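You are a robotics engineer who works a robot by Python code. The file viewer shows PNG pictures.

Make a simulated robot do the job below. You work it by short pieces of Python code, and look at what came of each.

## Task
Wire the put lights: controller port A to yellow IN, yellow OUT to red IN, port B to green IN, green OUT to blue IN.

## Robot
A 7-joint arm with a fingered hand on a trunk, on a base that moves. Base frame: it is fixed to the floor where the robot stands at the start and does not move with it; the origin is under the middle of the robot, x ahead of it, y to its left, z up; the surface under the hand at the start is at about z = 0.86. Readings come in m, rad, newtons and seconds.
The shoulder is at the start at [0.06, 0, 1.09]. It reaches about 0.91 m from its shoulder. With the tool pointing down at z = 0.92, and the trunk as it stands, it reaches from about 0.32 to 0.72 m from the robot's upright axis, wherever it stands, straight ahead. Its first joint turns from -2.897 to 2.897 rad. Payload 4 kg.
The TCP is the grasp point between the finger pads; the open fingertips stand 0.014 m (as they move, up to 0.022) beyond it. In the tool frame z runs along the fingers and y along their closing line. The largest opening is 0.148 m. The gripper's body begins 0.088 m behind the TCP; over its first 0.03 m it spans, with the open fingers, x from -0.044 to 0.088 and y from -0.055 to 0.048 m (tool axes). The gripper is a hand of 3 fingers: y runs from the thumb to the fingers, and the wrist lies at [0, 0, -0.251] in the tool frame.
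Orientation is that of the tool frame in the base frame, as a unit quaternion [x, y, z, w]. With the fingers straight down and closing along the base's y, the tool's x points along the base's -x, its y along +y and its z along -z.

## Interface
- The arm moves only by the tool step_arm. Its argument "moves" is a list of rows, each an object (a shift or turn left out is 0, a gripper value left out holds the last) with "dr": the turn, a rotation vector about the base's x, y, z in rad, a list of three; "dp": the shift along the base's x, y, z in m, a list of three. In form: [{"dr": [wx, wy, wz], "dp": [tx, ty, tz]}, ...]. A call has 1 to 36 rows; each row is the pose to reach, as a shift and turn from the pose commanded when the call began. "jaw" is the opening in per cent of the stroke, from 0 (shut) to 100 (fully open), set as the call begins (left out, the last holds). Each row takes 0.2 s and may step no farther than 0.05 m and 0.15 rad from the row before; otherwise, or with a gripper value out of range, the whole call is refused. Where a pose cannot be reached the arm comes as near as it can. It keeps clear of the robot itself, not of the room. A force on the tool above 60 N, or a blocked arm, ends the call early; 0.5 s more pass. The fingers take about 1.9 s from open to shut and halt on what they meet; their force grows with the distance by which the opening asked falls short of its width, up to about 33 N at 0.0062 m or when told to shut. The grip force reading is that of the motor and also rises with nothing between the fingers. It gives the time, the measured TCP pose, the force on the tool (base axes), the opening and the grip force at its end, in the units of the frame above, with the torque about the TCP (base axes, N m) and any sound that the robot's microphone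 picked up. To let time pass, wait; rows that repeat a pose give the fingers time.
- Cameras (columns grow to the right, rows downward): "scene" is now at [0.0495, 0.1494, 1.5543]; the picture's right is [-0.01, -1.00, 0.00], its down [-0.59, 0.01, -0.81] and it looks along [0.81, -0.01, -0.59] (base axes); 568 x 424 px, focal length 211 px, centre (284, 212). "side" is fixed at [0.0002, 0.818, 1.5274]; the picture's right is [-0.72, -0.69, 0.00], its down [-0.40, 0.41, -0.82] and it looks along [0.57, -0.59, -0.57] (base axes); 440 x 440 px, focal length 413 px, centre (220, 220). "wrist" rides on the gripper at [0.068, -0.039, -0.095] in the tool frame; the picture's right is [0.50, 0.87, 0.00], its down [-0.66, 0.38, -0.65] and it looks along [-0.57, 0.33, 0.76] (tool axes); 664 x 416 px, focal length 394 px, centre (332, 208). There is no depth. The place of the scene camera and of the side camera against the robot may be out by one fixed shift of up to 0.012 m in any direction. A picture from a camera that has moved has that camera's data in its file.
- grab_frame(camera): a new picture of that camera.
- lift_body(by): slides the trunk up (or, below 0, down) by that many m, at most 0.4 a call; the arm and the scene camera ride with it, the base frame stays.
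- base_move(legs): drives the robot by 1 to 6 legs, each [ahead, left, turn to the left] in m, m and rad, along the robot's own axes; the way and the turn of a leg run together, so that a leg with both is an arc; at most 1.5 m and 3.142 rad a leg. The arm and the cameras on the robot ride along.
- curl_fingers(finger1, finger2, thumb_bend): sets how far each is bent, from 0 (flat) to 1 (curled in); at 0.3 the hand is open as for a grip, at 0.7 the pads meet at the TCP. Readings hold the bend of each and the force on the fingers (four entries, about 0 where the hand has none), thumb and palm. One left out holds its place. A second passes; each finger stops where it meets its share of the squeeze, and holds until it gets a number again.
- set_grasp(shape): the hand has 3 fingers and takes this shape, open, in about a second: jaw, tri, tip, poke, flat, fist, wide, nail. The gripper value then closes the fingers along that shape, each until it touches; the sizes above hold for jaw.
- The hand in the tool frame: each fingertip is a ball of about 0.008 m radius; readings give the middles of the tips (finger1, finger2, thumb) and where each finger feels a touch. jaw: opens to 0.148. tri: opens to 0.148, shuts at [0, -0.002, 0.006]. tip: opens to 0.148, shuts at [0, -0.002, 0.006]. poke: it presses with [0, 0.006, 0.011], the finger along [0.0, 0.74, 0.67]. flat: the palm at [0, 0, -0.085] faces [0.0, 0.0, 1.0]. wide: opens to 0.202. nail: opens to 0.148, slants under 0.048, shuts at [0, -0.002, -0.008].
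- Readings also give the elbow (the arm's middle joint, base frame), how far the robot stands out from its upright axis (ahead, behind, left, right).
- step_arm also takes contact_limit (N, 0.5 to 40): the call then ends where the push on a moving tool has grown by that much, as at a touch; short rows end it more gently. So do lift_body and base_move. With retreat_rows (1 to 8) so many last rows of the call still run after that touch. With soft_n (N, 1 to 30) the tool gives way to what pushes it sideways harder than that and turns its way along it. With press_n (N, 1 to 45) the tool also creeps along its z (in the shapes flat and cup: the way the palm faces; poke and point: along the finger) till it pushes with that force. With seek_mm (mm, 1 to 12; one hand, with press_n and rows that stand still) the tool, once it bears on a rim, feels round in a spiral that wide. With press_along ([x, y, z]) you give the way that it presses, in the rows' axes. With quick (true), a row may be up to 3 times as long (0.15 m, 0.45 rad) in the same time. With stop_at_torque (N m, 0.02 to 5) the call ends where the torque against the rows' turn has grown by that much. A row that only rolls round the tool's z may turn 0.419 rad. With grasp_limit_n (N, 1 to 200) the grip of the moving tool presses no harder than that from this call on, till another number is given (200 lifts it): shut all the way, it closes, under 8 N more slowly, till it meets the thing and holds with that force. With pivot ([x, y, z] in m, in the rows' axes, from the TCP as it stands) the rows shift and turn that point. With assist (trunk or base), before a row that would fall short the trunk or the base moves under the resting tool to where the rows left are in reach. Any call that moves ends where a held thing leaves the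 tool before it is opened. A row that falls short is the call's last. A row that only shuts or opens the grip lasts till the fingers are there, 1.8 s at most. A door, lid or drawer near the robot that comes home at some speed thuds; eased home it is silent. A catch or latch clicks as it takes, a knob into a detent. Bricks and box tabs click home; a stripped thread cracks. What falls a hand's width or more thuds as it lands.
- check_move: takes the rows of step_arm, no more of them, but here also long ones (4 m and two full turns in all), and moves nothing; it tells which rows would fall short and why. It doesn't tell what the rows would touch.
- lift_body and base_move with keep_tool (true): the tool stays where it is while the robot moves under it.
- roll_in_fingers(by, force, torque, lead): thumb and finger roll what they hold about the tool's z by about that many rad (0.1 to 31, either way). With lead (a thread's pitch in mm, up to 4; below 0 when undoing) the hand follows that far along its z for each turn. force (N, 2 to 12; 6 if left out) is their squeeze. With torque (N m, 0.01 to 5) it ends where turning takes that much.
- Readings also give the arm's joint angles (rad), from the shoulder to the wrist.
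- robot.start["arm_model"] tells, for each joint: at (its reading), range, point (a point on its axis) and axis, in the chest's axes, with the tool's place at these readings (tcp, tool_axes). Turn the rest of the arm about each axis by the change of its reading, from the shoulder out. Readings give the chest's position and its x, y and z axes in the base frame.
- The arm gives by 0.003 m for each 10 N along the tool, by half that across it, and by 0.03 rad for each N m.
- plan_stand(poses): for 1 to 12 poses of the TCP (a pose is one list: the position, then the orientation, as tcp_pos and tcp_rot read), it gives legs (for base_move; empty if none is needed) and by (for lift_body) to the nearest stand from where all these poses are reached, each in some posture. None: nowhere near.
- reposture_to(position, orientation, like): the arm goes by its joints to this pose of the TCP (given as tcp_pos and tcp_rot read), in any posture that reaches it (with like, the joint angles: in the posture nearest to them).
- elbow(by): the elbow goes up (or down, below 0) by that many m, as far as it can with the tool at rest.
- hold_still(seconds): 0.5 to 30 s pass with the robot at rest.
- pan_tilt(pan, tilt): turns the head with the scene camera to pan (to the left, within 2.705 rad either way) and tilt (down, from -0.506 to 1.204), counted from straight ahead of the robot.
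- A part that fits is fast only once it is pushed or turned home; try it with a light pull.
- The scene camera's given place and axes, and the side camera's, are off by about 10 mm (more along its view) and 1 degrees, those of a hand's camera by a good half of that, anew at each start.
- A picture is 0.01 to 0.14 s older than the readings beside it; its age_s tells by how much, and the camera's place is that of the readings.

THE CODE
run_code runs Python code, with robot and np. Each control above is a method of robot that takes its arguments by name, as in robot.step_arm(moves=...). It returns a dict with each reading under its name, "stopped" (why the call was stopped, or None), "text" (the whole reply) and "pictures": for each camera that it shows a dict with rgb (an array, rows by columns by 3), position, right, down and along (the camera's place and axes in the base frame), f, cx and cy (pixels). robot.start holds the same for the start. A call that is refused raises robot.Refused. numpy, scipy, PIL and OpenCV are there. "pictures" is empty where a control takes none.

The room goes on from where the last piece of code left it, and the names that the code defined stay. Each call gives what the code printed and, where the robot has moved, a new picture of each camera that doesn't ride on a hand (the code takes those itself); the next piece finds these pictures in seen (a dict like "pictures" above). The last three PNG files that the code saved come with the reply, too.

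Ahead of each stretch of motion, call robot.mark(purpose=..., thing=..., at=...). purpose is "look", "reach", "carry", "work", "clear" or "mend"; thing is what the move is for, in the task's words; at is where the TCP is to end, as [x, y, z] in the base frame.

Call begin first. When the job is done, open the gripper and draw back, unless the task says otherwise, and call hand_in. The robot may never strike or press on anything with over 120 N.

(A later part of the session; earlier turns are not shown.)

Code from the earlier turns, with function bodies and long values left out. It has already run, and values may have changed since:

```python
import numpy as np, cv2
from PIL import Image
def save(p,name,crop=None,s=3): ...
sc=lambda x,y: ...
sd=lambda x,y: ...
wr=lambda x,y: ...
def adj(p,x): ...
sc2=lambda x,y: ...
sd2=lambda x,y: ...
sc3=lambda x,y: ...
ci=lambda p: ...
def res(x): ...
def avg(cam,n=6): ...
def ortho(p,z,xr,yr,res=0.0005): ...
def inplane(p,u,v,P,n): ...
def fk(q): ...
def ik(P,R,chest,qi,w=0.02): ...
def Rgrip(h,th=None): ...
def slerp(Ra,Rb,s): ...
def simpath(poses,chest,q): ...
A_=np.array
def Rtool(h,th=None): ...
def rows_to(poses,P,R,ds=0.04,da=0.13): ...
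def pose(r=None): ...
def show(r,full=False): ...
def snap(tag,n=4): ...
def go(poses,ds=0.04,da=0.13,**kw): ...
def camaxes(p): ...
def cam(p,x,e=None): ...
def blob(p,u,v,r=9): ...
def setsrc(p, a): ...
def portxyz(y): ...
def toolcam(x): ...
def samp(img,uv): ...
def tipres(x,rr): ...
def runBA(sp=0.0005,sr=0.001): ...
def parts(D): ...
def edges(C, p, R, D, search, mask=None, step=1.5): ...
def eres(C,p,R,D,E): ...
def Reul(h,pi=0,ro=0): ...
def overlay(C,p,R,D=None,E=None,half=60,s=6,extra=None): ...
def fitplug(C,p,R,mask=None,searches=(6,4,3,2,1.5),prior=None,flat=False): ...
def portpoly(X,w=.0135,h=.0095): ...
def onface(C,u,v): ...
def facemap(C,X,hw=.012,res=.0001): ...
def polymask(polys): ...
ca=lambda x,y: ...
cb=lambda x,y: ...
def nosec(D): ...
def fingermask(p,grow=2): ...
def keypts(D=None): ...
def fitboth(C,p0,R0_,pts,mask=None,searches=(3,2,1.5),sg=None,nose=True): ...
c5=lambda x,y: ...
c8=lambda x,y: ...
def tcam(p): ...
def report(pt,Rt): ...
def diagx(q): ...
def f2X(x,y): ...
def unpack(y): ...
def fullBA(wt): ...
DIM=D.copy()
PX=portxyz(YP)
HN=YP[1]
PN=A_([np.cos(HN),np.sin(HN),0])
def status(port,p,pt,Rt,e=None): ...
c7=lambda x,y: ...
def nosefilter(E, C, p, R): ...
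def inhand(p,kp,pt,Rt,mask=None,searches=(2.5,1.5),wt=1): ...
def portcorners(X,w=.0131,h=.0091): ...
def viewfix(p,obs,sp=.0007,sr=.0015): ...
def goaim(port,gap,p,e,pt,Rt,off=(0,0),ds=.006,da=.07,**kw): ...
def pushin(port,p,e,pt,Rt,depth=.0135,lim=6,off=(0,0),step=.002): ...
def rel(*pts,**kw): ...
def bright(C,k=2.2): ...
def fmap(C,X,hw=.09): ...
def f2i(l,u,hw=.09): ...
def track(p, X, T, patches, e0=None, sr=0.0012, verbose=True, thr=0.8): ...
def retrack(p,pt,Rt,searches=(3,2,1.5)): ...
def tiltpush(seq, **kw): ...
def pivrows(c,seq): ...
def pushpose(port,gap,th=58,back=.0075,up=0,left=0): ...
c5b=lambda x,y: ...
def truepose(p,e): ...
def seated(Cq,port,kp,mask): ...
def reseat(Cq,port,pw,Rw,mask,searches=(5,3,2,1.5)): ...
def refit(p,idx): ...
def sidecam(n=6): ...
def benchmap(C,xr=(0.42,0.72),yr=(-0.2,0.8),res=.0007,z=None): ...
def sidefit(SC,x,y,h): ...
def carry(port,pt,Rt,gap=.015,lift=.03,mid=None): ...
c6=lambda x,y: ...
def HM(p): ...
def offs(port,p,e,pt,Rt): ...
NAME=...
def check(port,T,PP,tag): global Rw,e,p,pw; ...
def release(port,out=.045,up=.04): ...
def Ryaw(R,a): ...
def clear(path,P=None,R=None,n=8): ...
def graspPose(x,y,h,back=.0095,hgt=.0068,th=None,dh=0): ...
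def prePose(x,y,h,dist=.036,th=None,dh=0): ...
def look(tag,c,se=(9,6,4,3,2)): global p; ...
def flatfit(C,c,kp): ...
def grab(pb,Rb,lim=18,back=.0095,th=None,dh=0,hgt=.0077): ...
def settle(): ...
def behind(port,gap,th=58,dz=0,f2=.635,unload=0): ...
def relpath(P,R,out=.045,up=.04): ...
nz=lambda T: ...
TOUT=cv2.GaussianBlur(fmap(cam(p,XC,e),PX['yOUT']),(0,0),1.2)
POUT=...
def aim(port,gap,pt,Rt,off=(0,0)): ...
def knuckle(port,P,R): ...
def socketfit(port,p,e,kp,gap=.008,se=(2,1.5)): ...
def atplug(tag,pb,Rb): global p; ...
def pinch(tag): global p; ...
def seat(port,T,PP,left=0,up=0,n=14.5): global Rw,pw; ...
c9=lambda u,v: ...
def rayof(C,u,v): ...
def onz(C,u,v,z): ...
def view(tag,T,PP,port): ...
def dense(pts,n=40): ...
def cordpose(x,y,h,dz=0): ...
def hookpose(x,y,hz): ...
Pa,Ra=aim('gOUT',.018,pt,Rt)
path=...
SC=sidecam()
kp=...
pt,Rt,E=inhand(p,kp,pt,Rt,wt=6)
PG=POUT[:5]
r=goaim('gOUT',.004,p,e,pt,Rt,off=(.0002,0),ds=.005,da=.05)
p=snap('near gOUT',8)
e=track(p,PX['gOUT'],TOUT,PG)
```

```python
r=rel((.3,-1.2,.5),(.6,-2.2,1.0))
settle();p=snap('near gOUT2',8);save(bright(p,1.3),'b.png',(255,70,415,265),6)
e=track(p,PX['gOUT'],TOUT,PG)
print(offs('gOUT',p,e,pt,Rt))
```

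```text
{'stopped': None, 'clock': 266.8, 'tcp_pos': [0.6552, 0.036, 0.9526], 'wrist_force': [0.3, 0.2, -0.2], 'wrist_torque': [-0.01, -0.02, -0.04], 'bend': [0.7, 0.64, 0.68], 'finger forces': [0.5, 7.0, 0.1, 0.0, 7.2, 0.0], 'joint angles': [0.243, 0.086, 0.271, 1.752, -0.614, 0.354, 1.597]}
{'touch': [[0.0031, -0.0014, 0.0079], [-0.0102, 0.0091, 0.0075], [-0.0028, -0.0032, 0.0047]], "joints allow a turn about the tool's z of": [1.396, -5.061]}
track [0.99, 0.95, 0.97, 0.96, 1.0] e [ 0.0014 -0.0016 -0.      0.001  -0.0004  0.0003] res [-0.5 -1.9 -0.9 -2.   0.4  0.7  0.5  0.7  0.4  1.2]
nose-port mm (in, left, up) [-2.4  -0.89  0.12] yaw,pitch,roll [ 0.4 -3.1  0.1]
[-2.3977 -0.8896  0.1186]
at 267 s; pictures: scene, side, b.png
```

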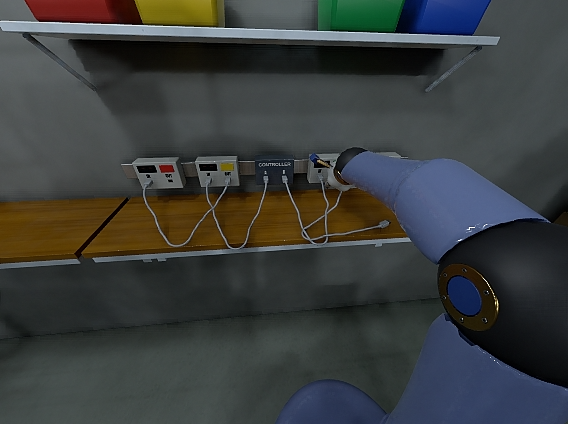

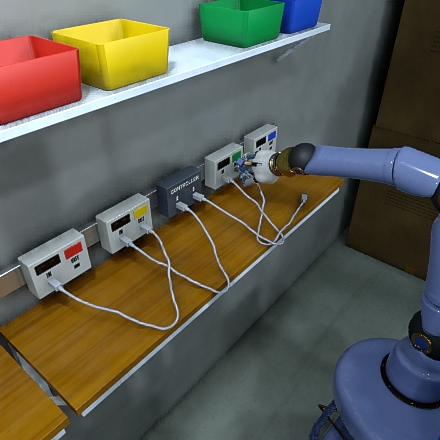

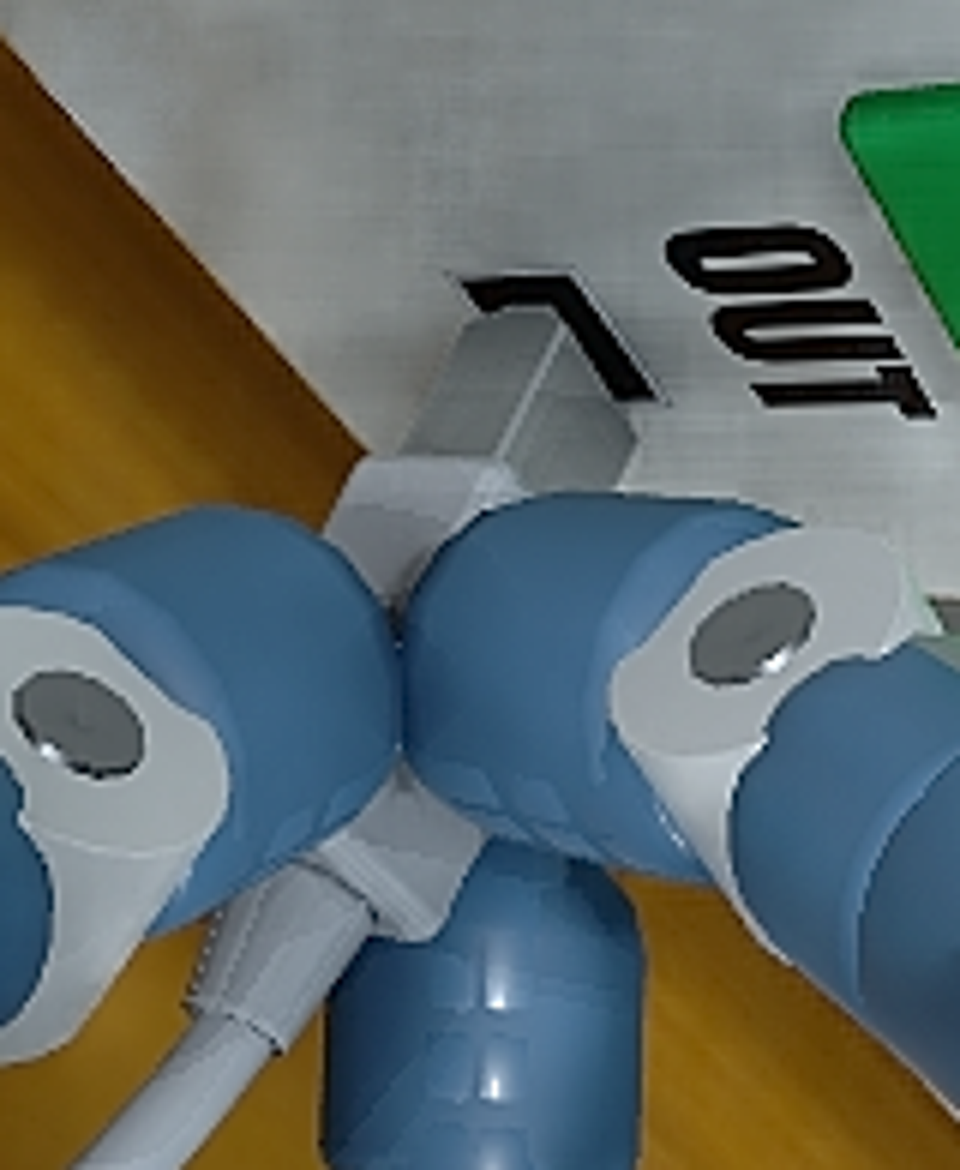

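```python
r=rel((.8,.7,0),(2.2,.7,0),(3.7,.7,0),(5.2,.7,0.1),contact_limit=3);print(r['fingertips'])
settle();p=snap('in gOUT',8);save(bright(p,1.3),'b.png',(255,70,415,265),6)
e=track(p,PX['gOUT'],TOUT,PG)
print(offs('gOUT',p,e,pt,Rt))
```

```text
{'stopped': None, 'clock': 267.9, 'tcp_pos': [0.6589, 0.0369, 0.9533], 'wrist_force': [-2.0, 0.3, -0.6], 'wrist_torque': [0.0, 0.02, 0.0], 'bend': [0.7, 0.63, 0.68], 'finger forces': [0.1, 6.9, 0.1, 0.0, 7.7, 0.1], 'joint angles': [0.237, 0.098, 0.271, 1.737, -0.625, 0.36, 1.606]}
{'touch': [None, [-0.0111, 0.0085, 0.0083], [-0.0032, -0.0038, 0.0047]], "joints allow a turn about the tool's z of": [1.396, -5.061]}
[[0.0072, 0.0039, 0.0058], [-0.0127, 0.0129, 0.0093], [0.0005, -0.0087, 0.0041]]
track [0.84, 0.9, 0.97, 0.97, 1.0] e [ 0.0016 -0.0017 -0.0003  0.0015 -0.0002  0.0004] res [-0.7 -0.6 -3.3 -3.7  1.   0.8  0.4 -0.1  0.9  1.4]
nose-port mm (in, left, up) [ 1.56 -0.45  0.47] yaw,pitch,roll [ 0.3 -3.   0. ]
[ 1.5574 -0.4463  0.4697]
at 268 s; pictures: scene, side, b.png
```

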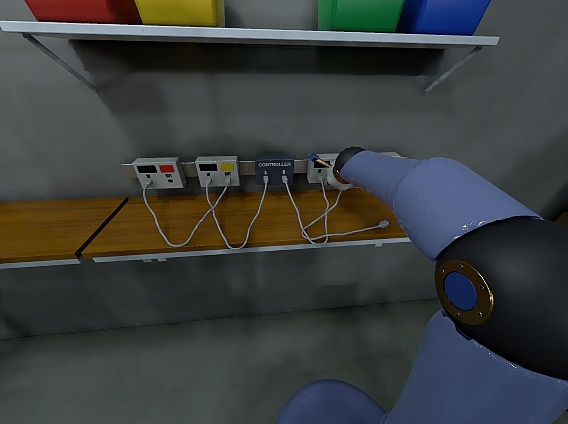

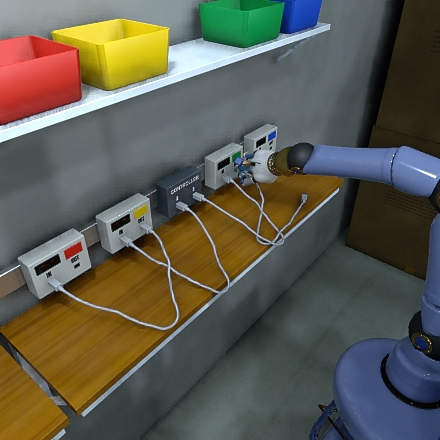

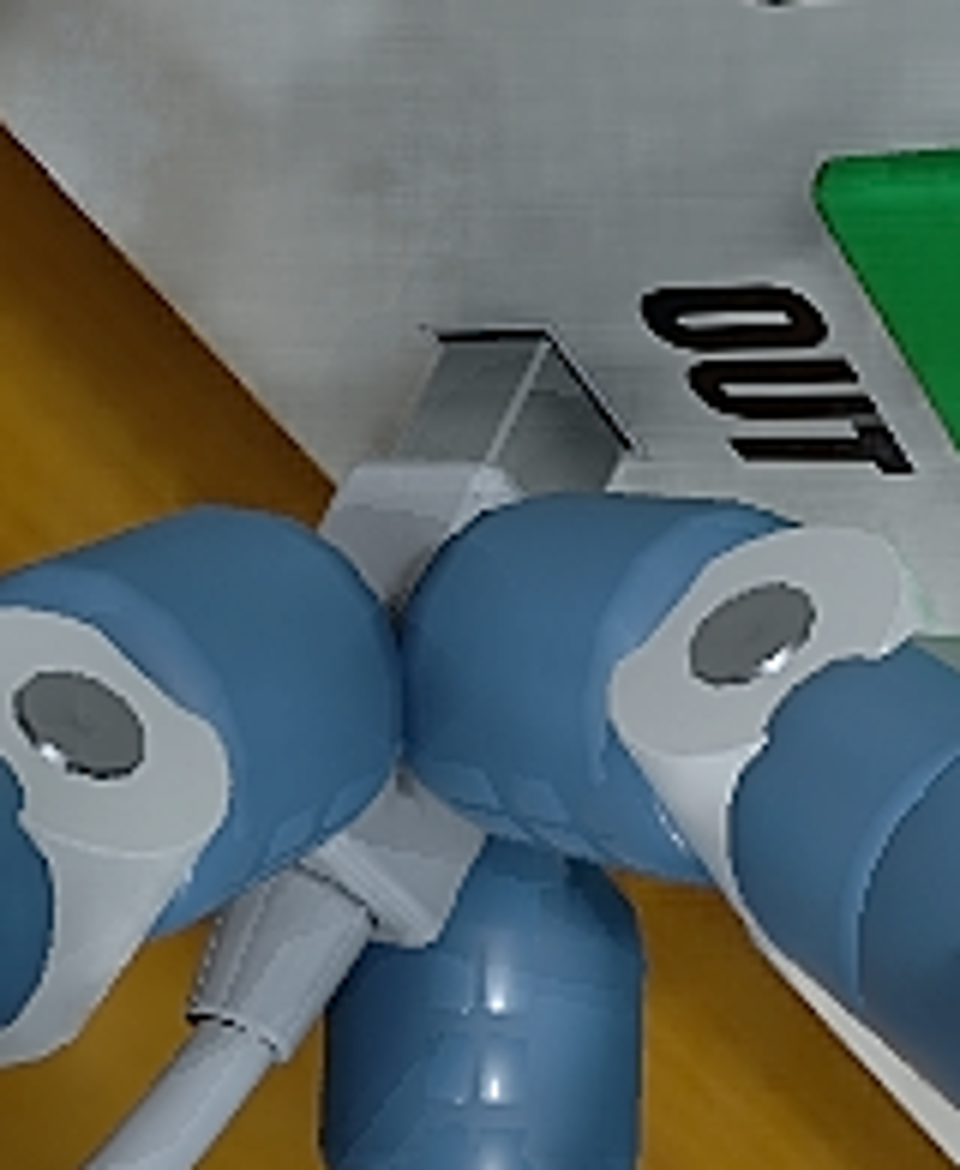

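```python
r=tiltpush([(1.3,.2,.1,0),(2.6,.3,.2,0),(3.9,.3,.2,0),(5.2,.3,.2,0),(6.4,.3,.2,0),(7.5,.3,.2,0)],contact_limit=6.5);print(r['fingertips'])
settle();p=snap('in gOUT2',8);save(bright(p,1.3),'b.png',(255,70,415,265),6)
e=track(p,PX['gOUT'],TOUT,PG)
print(offs('gOUT',p,e,pt,Rt),knuckle('gOUT',*truepose(p,e)))
```

```text
{'stopped': None, 'clock': 269.6, 'tcp_pos': [0.6659, 0.0392, 0.9534], 'wrist_force': [-6.9, 1.0, 0.4], 'wrist_torque': [-0.05, 0.09, -0.03], 'bend': [0.7, 0.63, 0.68], 'finger forces': [0.4, 7.1, 0.0, 0.1, 7.8, 0.0], 'joint angles': [0.225, 0.119, 0.267, 1.709, -0.642, 0.377, 1.623]}
{'touch': [[0.0028, -0.0009, 0.0074], [-0.0112, 0.0098, 0.0086], [-0.003, -0.004, 0.0047]], "joints allow a turn about the tool's z of": [1.396, -4.887]}
[[0.0072, 0.0039, 0.0058], [-0.0127, 0.0129, 0.0093], [0.0007, -0.0085, 0.0041]]
track [0.83, 0.56, 0.97, 0.3, 1.0] e [ 0.0006 -0.0025  0.0002  0.0007 -0.0003  0.0003] res [-0.9 -1.9  0.3  0.   0.5  1.2]
nose-port mm (in, left, up) [7.59 0.37 1.01] yaw,pitch,roll [ 0.1 -2.8 -0.1]
[7.5941 0.3663 1.0138] 6.0
at 270 s; pictures: scene, side, b.png
```

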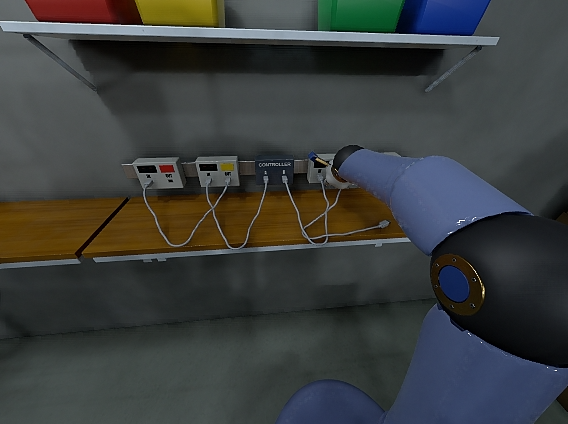

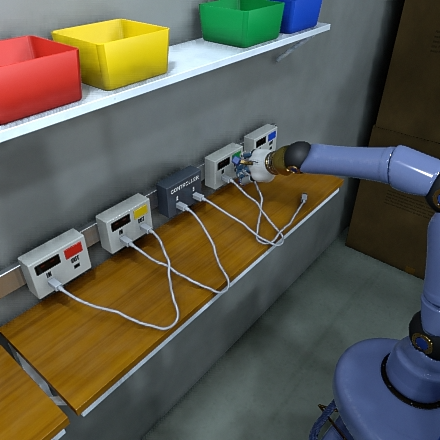

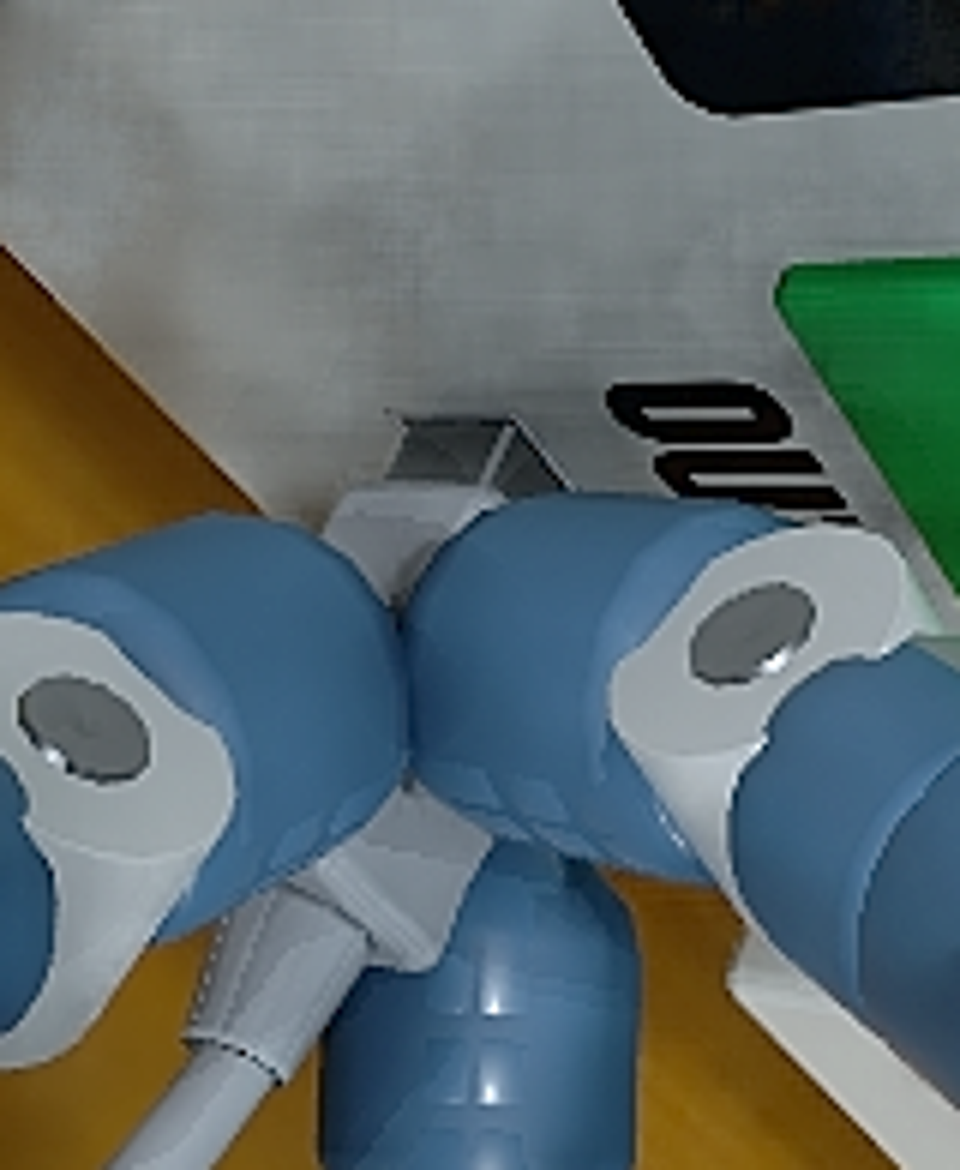

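```python
kp={'fbl':c6(352,490),'ftl':c6(490,488),'rtr':c6(428,972),'boot':c6(232,1055)}
pw,Rw=socketfit('gOUT',p,e,kp,gap=.005)
P,R=pose();Pp,Rp=pushpose('gOUT',.0055,th=61,left=.0015)
tips=A_([[13.2,6.9,6.5],[-19.6,12.2,6.0],[-.3,-17.5,6.0]])/1e3
Pt_,Rt_=truepose(p,e)
for s in np.linspace(0,1,6):
    Pq=Pt_+(Pp-P)*s;Rq=slerp(R,Rp,s);print(np.round(A_([Rw.T@(Pq+Rq@t-pw) for t in tips])*1e3,1).tolist(),knuckle('gOUT',Pq,Rq))
print('seated knuckle',knuckle('gOUT',*pushpose('gOUT',-.004,th=61)))
```

```text
[-0.7 -0.4 -0.1 -0.1  1.4  0.1  0.7  1.2]
nose in,left,up [ 5.2 -0.3  0.2] ypr [-2.4569  0.9013 -0.1646]
plug in V [0.0028 0.0028 0.013 ] yaw,pitch,roll deg [ 9.5832 -0.0724  6.2645] nose V [-0.0013 -0.0102  0.0337]
  tip in plug frame [0.0003 0.0044 0.0127]
  tip in plug frame [-0.0064 -0.0137  0.002 ]
  tip in plug frame [-0.0061  0.0121  0.0027]
  touch [-0.0013  0.006   0.0064]
  touch [-0.0066 -0.0102  0.0017]
  touch [-0.0071  0.0063  0.0022]
[[4.4, 4.7, 18.0], [-13.0, -15.9, -1.5], [-6.1, 18.8, -3.7]] 6.0
[[1.5, 3.4, 17.8], [-14.8, -17.4, -2.3], [-9.4, 17.5, -3.7]] 9.4
[[-1.4, 2.2, 17.7], [-16.5, -18.9, -3.1], [-12.6, 16.3, -3.6]] 12.8
[[-4.3, 0.9, 17.5], [-18.3, -20.4, -3.8], [-15.9, 14.9, -3.6]] 16.1
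[[-7.3, -0.4, 17.3], [-20.1, -21.8, -4.6], [-19.2, 13.6, -3.6]] 19.4
[[-10.2, -1.7, 17.2], [-21.9, -23.2, -5.4], [-22.5, 12.2, -3.6]] 22.7
seated knuckle 13.6
at 270 s; pictures: a.png
```

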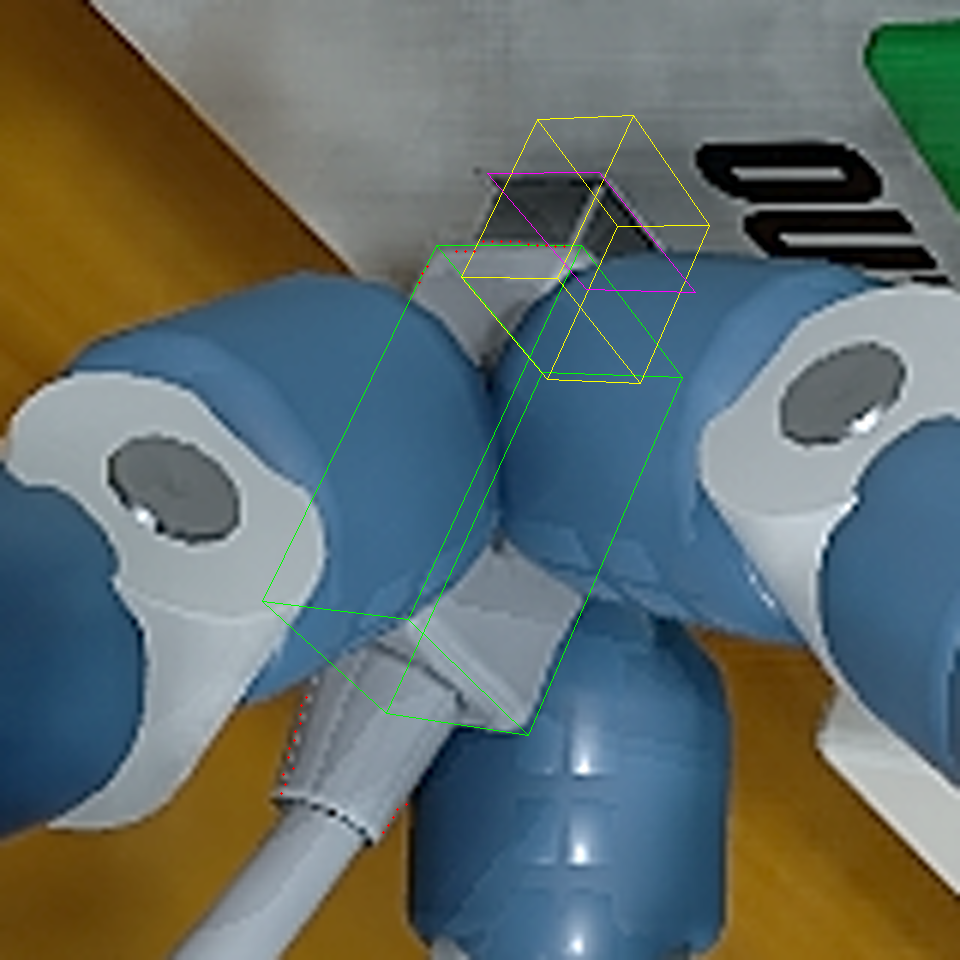

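```python
def behind2(port,gap,p,e,th=58,f2=.62,unload=0,left=0,up=0):
    Pt_,Rt_=truepose(p,e);Pp,Rp=pushpose(port,gap,th=th,up=up,left=left)
    robot.mark(purpose='work',thing='plug into '+NAME[port],at=(Pp+PN*(gap+.001)).tolist())
    if unload: rel((-unload,0,0))
    r=robot.curl_fingers(finger1=0.668,finger2=f2,thumb_bend=0.65);show(r);print(r['fingertips'])
    r=robot.step_arm(moves=rows_to([(Pp,Rp)],Pt_,Rt_,.007,.06),grasp_limit_n=9);show(r);return r
r=behind2('gOUT',.006,p,e,th=60,f2=.615,unload=3.2,left=.0022,up=.0005)
pw,Rw=PX['gOUT']-PN*(.006+DIM[0]/2),Reul(HN)
check('gOUT',TOUT,PG,'behind gOUT')
```

```text
{'stopped': None, 'clock': 270.1, 'tcp_pos': [0.6644, 0.038, 0.9527], 'wrist_force': [-0.2, 0.3, 0.0], 'wrist_torque': [-0.01, 0.02, 0.02], 'bend': [0.7, 0.63, 0.68], 'finger forces': [0.0, 6.8, 0.1, 0.1, 7.2, 0.1], 'joint angles': [0.227, 0.113, 0.267, 1.716, -0.639, 0.372, 1.62]}
{'touch': [None, [-0.0111, 0.0089, 0.0082], [-0.003, -0.0036, 0.0054]], "joints allow a turn about the tool's z of": [1.396, -4.887]}
{'stopped': None, 'clock': 271.0, 'tcp_pos': [0.6646, 0.0381, 0.9525], 'wrist_force': [0.5, 0.5, -0.3], 'wrist_torque': [0.04, 0.04, 0.01], 'bend': [0.66, 0.61, 0.64], 'finger forces': [0.1, 0.0, 0.0, 0.0, 0.1, 0.0], 'joint angles': [0.227, 0.113, 0.267, 1.716, -0.639, 0.372, 1.62]}
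{'mean force': [-0.1, -0.42, -0.06]}
[[0.0128, 0.008, 0.0056], [-0.0218, 0.0132, 0.0073], [-0.0002, -0.0174, 0.0064]]
{'stopped': None, 'clock': 272.5, 'tcp_pos': [0.6503, 0.0325, 0.9513], 'wrist_force': [-0.4, -0.6, -0.2], 'wrist_torque': [0.02, 0.04, 0.01], 'bend': [0.66, 0.61, 0.65], 'finger forces': [0.0, 0.0, 0.0, 0.1, 0.0, 0.0], 'joint angles': [0.724, 0.073, 0.599, 1.796, 0.567, 0.295, 0.356]}
{"joints allow a turn about the tool's z of": [2.618, -4.712]}
track [0.9, 0.86, 0.99, 0.98, 1.0] e [ 0.0008 -0.0021  0.0013  0.0002  0.0001  0.    ] res [-0.3  1.5 -0.7 -1.1  0.4 -0.3  0.4 -0.2  0.3  0.2]
nose in,left,up [ 5.1 -0.3  0.1] body gap 6.0 [-3.5603 -0.3493  0.3184] 0.17287656580191002
plug in V [ 0.0003 -0.0048  0.0253] yaw,pitch,roll deg [-3.7159  1.7383  0.2786] nose V [ 0.0019 -0.0173  0.0467]
  tip in plug frame [-0.0118 -0.0008  0.0188]
  tip in plug frame [-0.0238 -0.0234 -0.004 ]
  tip in plug frame [-0.0241  0.0138 -0.0024]
at 273 s; pictures: scene, side, a.png
```

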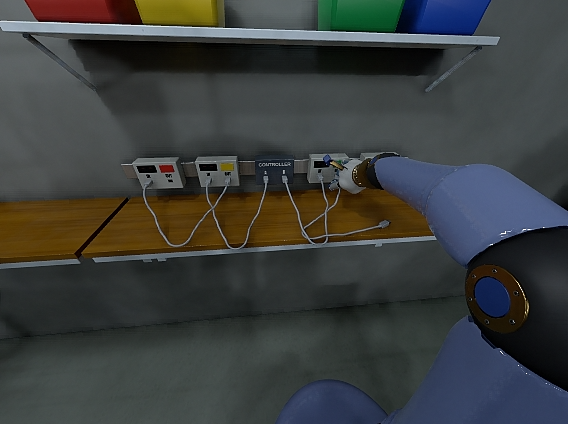

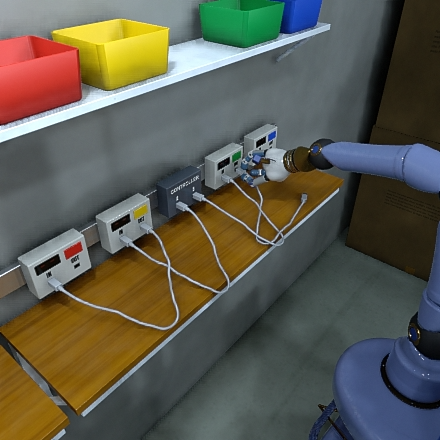

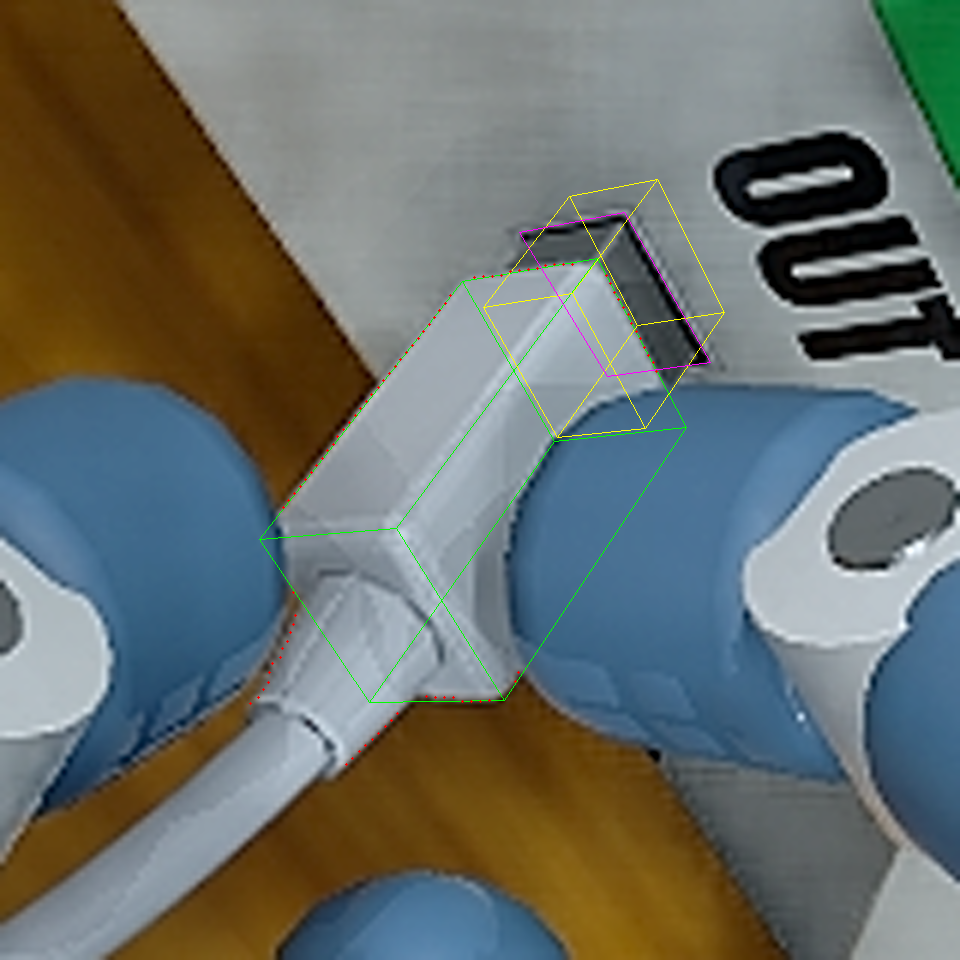

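```python
r=seat('gOUT',TOUT,PG,left=-.8,up=-.5,n=15.5)
```

```text
{'stopped': None, 'clock': 273.9, 'tcp_pos': [0.6505, 0.0328, 0.951], 'wrist_force': [0.2, 0.9, -0.2], 'wrist_torque': [-0.01, 0.02, 0.0], 'bend': [0.66, 0.66, 0.68], 'finger forces': [0.0, 0.1, 0.1, 0.1, 0.3, 0.1], 'joint angles': [0.723, 0.075, 0.599, 1.794, 0.569, 0.295, 0.354]}
{'mean force': [0.07, 0.06, 0.05]}
[[0.0128, 0.008, 0.0056], [-0.0133, 0.0079, 0.0073], [0.0, -0.0127, 0.0061]]
{'stopped': "stopped in row 6: the force on the tool changed by as much as was asked; the commanded pose now lies on the row's line, as far along as the tool got", 'clock': 275.8, 'tcp_pos': [0.655, 0.0327, 0.9544], 'wrist_force': [-7.1, -0.9, 0.7], 'wrist_torque': [0.02, 0.07, -0.05], 'bend': [0.66, 0.67, 0.7], 'finger forces': [0.0, 7.5, 0.1, 0.0, 6.2, 0.0], 'joint angles': [0.679, 0.094, 0.567, 1.768, 0.475, 0.302, 0.445]}
{'touch': [None, [-0.0094, 0.0033, 0.0127], [-0.0015, -0.0079, 0.0107]], "joints allow a turn about the tool's z of": [2.618, -4.712], 'stopped in row 6': "the force on the tool changed by as much as was asked; the commanded pose now lies on the row's line, as far along as the tool got"}
[[0.0128, 0.008, 0.0056], [-0.0109, 0.0066, 0.0076], [-0.0006, -0.0105, 0.0072]] [None, [-0.0094, 0.0033, 0.0127], [-0.0015, -0.0079, 0.0107]] None
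track [0.92, 0.86, 0.98, 0.81, 1.0] e [ 0.0007 -0.0014 -0.0015  0.0001  0.      0.0002] res [-0.3 -0.   0.2 -0.6 -0.  -0.3  0.1  0.8]
nose in,left,up [ 6.2 -0.4  0. ] body gap 4.8 [-5.1468 -1.5686 -0.0767] 0.11891035193857435
plug in V [ 0.0002 -0.0025  0.0227] yaw,pitch,roll deg [-5.0591  0.0013 -0.0609] nose V [ 0.0024 -0.0156  0.0437]
  tip in plug frame [-0.0078 -0.0011  0.0198]
  tip in plug frame [-0.0164 -0.0125  0.0007]
  tip in plug frame [-0.0183  0.0074  0.0012]
  touch [-0.0125 -0.0085 -0.0023]
  touch [-0.0148  0.005  -0.0002]
knuckle 18.6
at 276 s; pictures: scene, side, a.png
```

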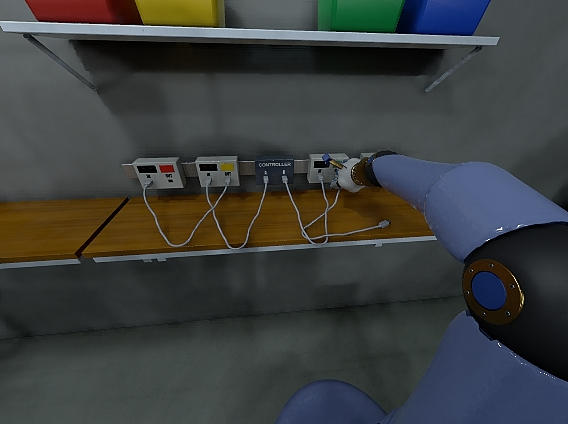

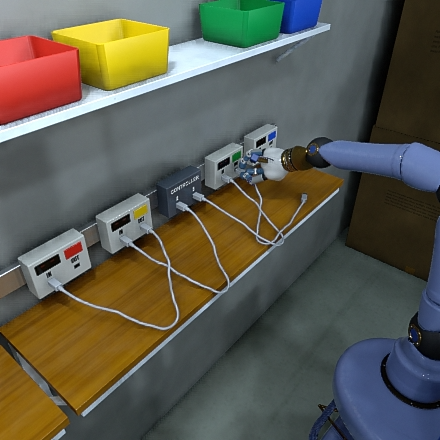

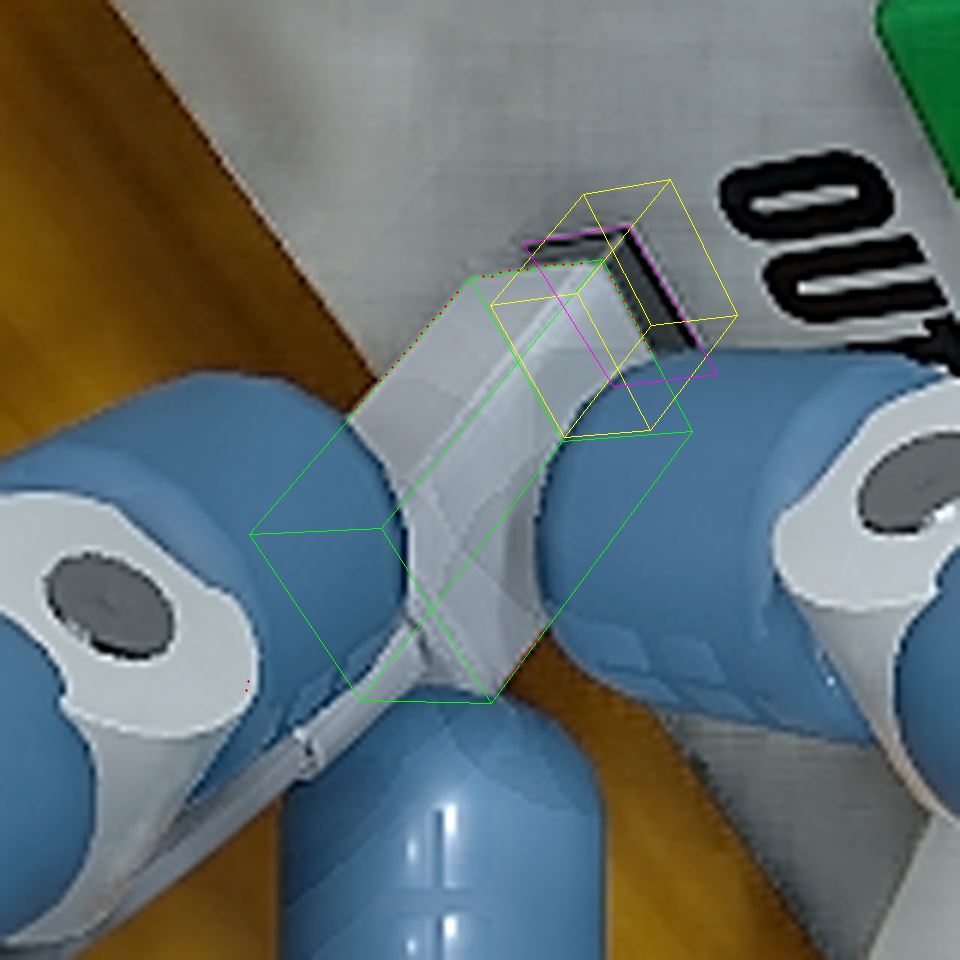

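```python
r=rel((-1.5,-1,0),(-2,-2.5,-.3),(-2,-3.8,-.5),contact_limit=12);print(r['fingertips'])
check('gOUT',TOUT,PG,'straighten gOUT')
```

```text
{'stopped': None, 'clock': 276.8, 'tcp_pos': [0.6546, 0.0296, 0.9521], 'wrist_force': [-5.4, 2.3, 1.3], 'wrist_torque': [0.01, 0.06, 0.03], 'bend': [0.66, 0.67, 0.7], 'finger forces': [0.0, 4.7, 0.0, 0.0, 7.9, 0.0], 'joint angles': [0.702, 0.093, 0.581, 1.775, 0.524, 0.295, 0.393]}
{'touch': [None, [-0.0096, 0.0034, 0.0131], [-0.001, -0.0067, 0.0101]], "joints allow a turn about the tool's z of": [2.793, -4.712]}
[[0.0128, 0.008, 0.0056], [-0.0101, 0.0059, 0.0065], [-0.0006, -0.0105, 0.0072]]
track [0.87, 0.89, 0.99, 0.95, 1.0] e [ 0.0012 -0.0014 -0.0001  0.0001 -0.      0.0002] res [-0.8  0.7 -0.  -1.1  0.3 -0.2  0.4 -0.2  0.1  0.6]
nose in,left,up [ 6.3 -0.5  0.1] body gap 4.8 [-1.4113 -2.1329 -0.5222] 0.1146751158651802
plug in V [-0.0011 -0.003   0.0225] yaw,pitch,roll deg [-1.4049 -0.2339 -0.4268] nose V [-0.0005 -0.0163  0.0435]
  tip in plug frame [-0.0078 -0.002   0.0192]
  tip in plug frame [-0.018  -0.0117  0.001 ]
  tip in plug frame [-0.0178  0.0072  0.0008]
  touch [-0.0129 -0.0092 -0.0032]
  touch [-0.0145  0.0038  0.0005]
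at 277 s; pictures: scene, side, a.png
```

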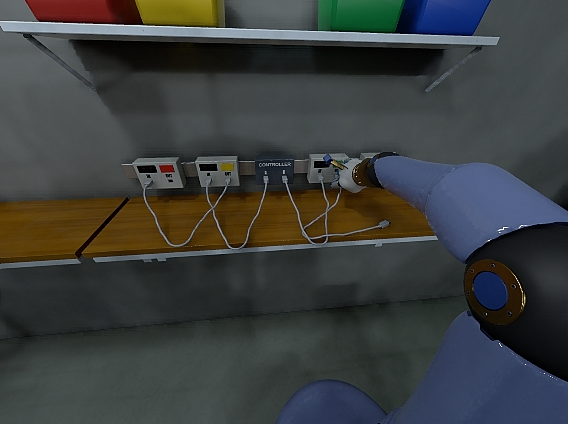

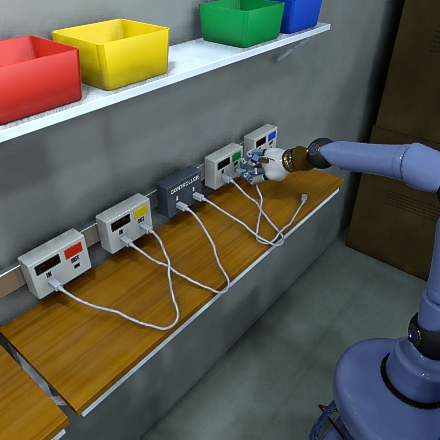

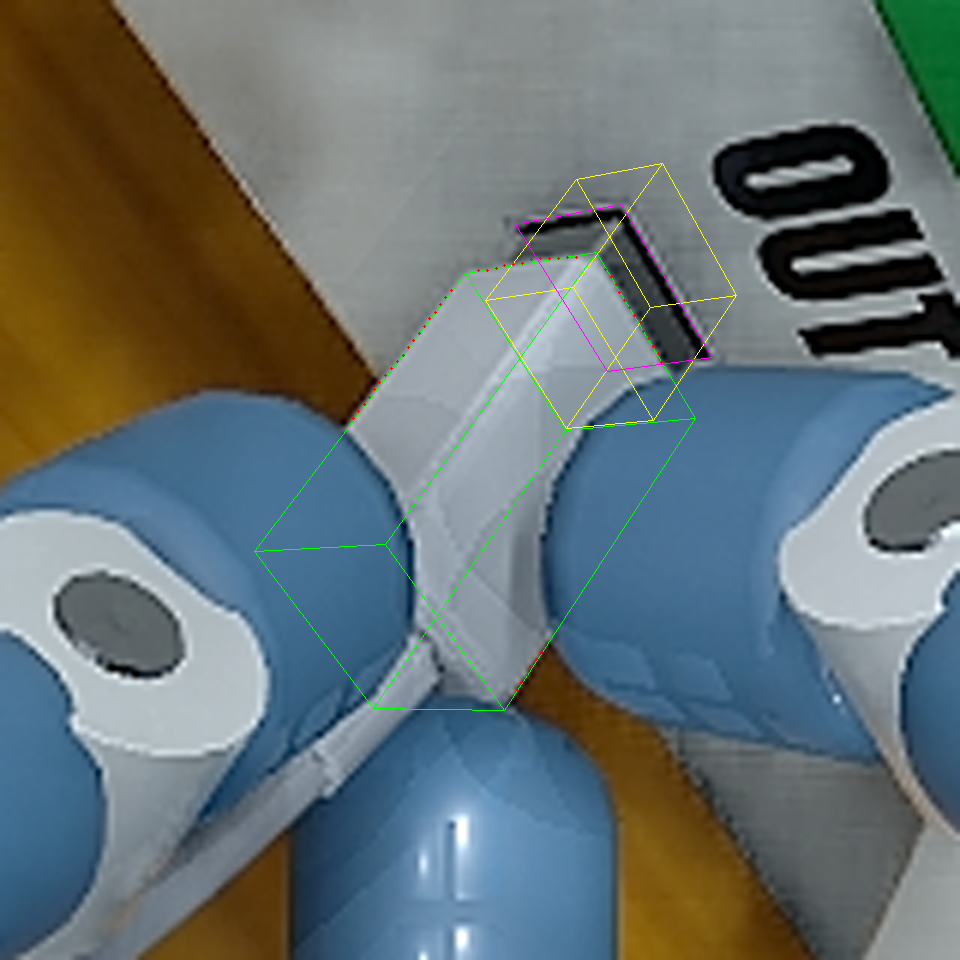

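```python
r=rel(*[(a_,-1.3*min(1,a_/5),.7*min(1,a_/5)) for a_ in np.linspace(1.5,11,6)],contact_limit=15);print(r['fingertips'],r.get('heard'))
pw,Rw=PX['gOUT']-PN*((.0007 if r.get('heard') else .004)+DIM[0]/2),Reul(HN)
check('gOUT',TOUT,PG,'seat gOUT2');print('knuckle',knuckle('gOUT',*truepose(p,e)))
```

```text
{'stopped': "stopped in row 6: the force on the tool changed by as much as was asked; the commanded pose now lies on the row's line, as far along as the tool got", 'clock': 278.8, 'tcp_pos': [0.659, 0.0296, 0.9525], 'wrist_force': [-8.4, 1.4, 1.2], 'wrist_torque': [-0.01, 0.07, -0.01], 'bend': [0.66, 0.67, 0.69], 'finger forces': [0.0, 5.0, 0.0, 0.0, 8.4, 0.0], 'joint angles': [0.681, 0.11, 0.564, 1.749, 0.48, 0.309, 0.428]}
{'touch': [None, [-0.0076, 0.0042, 0.0125], [0.0012, -0.0076, 0.0097]], "joints allow a turn about the tool's z of": [2.793, -4.712], 'heard': 'snap', 'stopped in row 6': "the force on the tool changed by as much as was asked; the commanded pose now lies on the row's line, as far along as the tool got"}
[[0.0128, 0.008, 0.0056], [-0.0105, 0.0068, 0.007], [-0.0006, -0.0105, 0.0072]] snap
track [-0.08, -0.37, 0.98, 0.81, 1.0] e [ 0.0012 -0.0023  0.0009  0.0004 -0.     -0.0001] res [ 0.  -0.7 -0.4  0.2  0.5  0.4]
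nose in,left,up [10.8 -0.3  0. ] body gap 0.3 [ 1.5942 -0.2773 -0.853 ] 0.12690194242598046
plug in V [-0.0012 -0.0027  0.023 ] yaw,pitch,roll deg [ 1.3517  1.2841 -0.6032] nose V [-0.0018 -0.0154  0.0443]
  tip in plug frame [-0.0086 -0.0018  0.0195]
  tip in plug frame [-0.0183 -0.012   0.0008]
  tip in plug frame [-0.0177  0.008   0.0009]
  touch [-0.0129 -0.0084 -0.0009]
  touch [-0.014   0.0062  0.0022]
knuckle 14.5
at 279 s; pictures: scene, side, a.png
```

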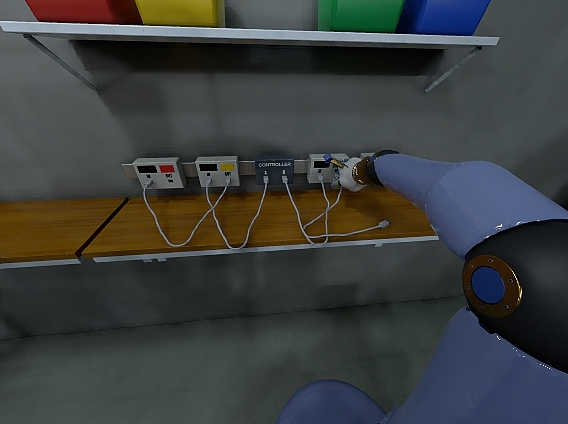

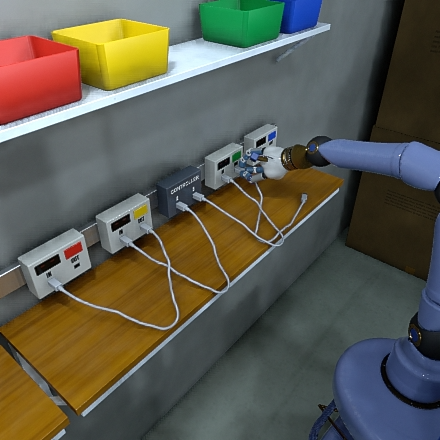

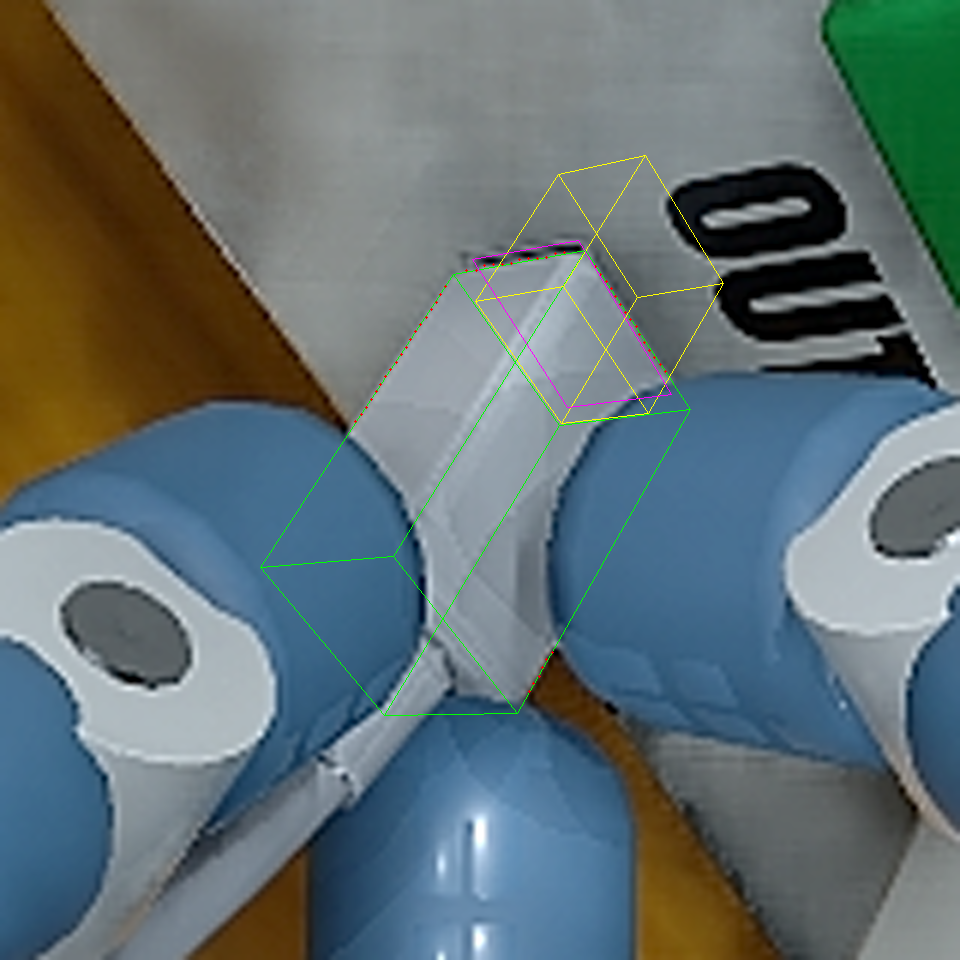

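```python
r=release('gOUT',out=.05,up=.04)
SC=sidecam();Image.fromarray(benchmap(SC,(0.42,0.74),(-0.2,0.3),res=.0004)).save('a.png')
p=snap('left gOUT',6);save(bright(p,1.3),'b.png',None,2)
e=track(p,PX['gOUT'],TOUT,PG[2:])
b=sidefit(SC,.526,-.083,np.radians(-60));c4b=(b[0][0],b[0][1],np.arctan2(b[1][1,0],b[1][0,0]));print(c4b,np.degrees(c4b[2]),b[3])
Image.fromarray(overlay(SC,b[0],b[1],E=b[2],half=24,s=16)).save('c.png')
```

```text
{'stopped': None, 'clock': 280.4, 'tcp_pos': [0.6121, 0.0223, 0.9902], 'wrist_force': [0.3, 0.0, -0.7], 'wrist_torque': [0.01, 0.0, -0.01], 'bend': [0.63, 0.63, 0.64], 'finger forces': [0.0, 0.0, 0.0, 0.0, 0.0, 0.0], 'joint angles': [0.784, -0.068, 0.55, 1.81, 0.712, 0.452, 0.253]}
{"joints allow a turn about the tool's z of": [2.793, -3.316]}
track [0.99, 0.99, 0.8] e [ 0.0009 -0.0012  0.0005 -0.     -0.0001 -0.    ] res [ 0.1 -0.1  0.1 -0.3 -0.   0.4]
(np.float64(0.5245990929648812), np.float64(-0.08076114502769886), np.float64(-1.012950788334325)) -58.0378050260064 0.03517900892182807
at 280 s; pictures: scene, side, a.png, b.png, c.png
```

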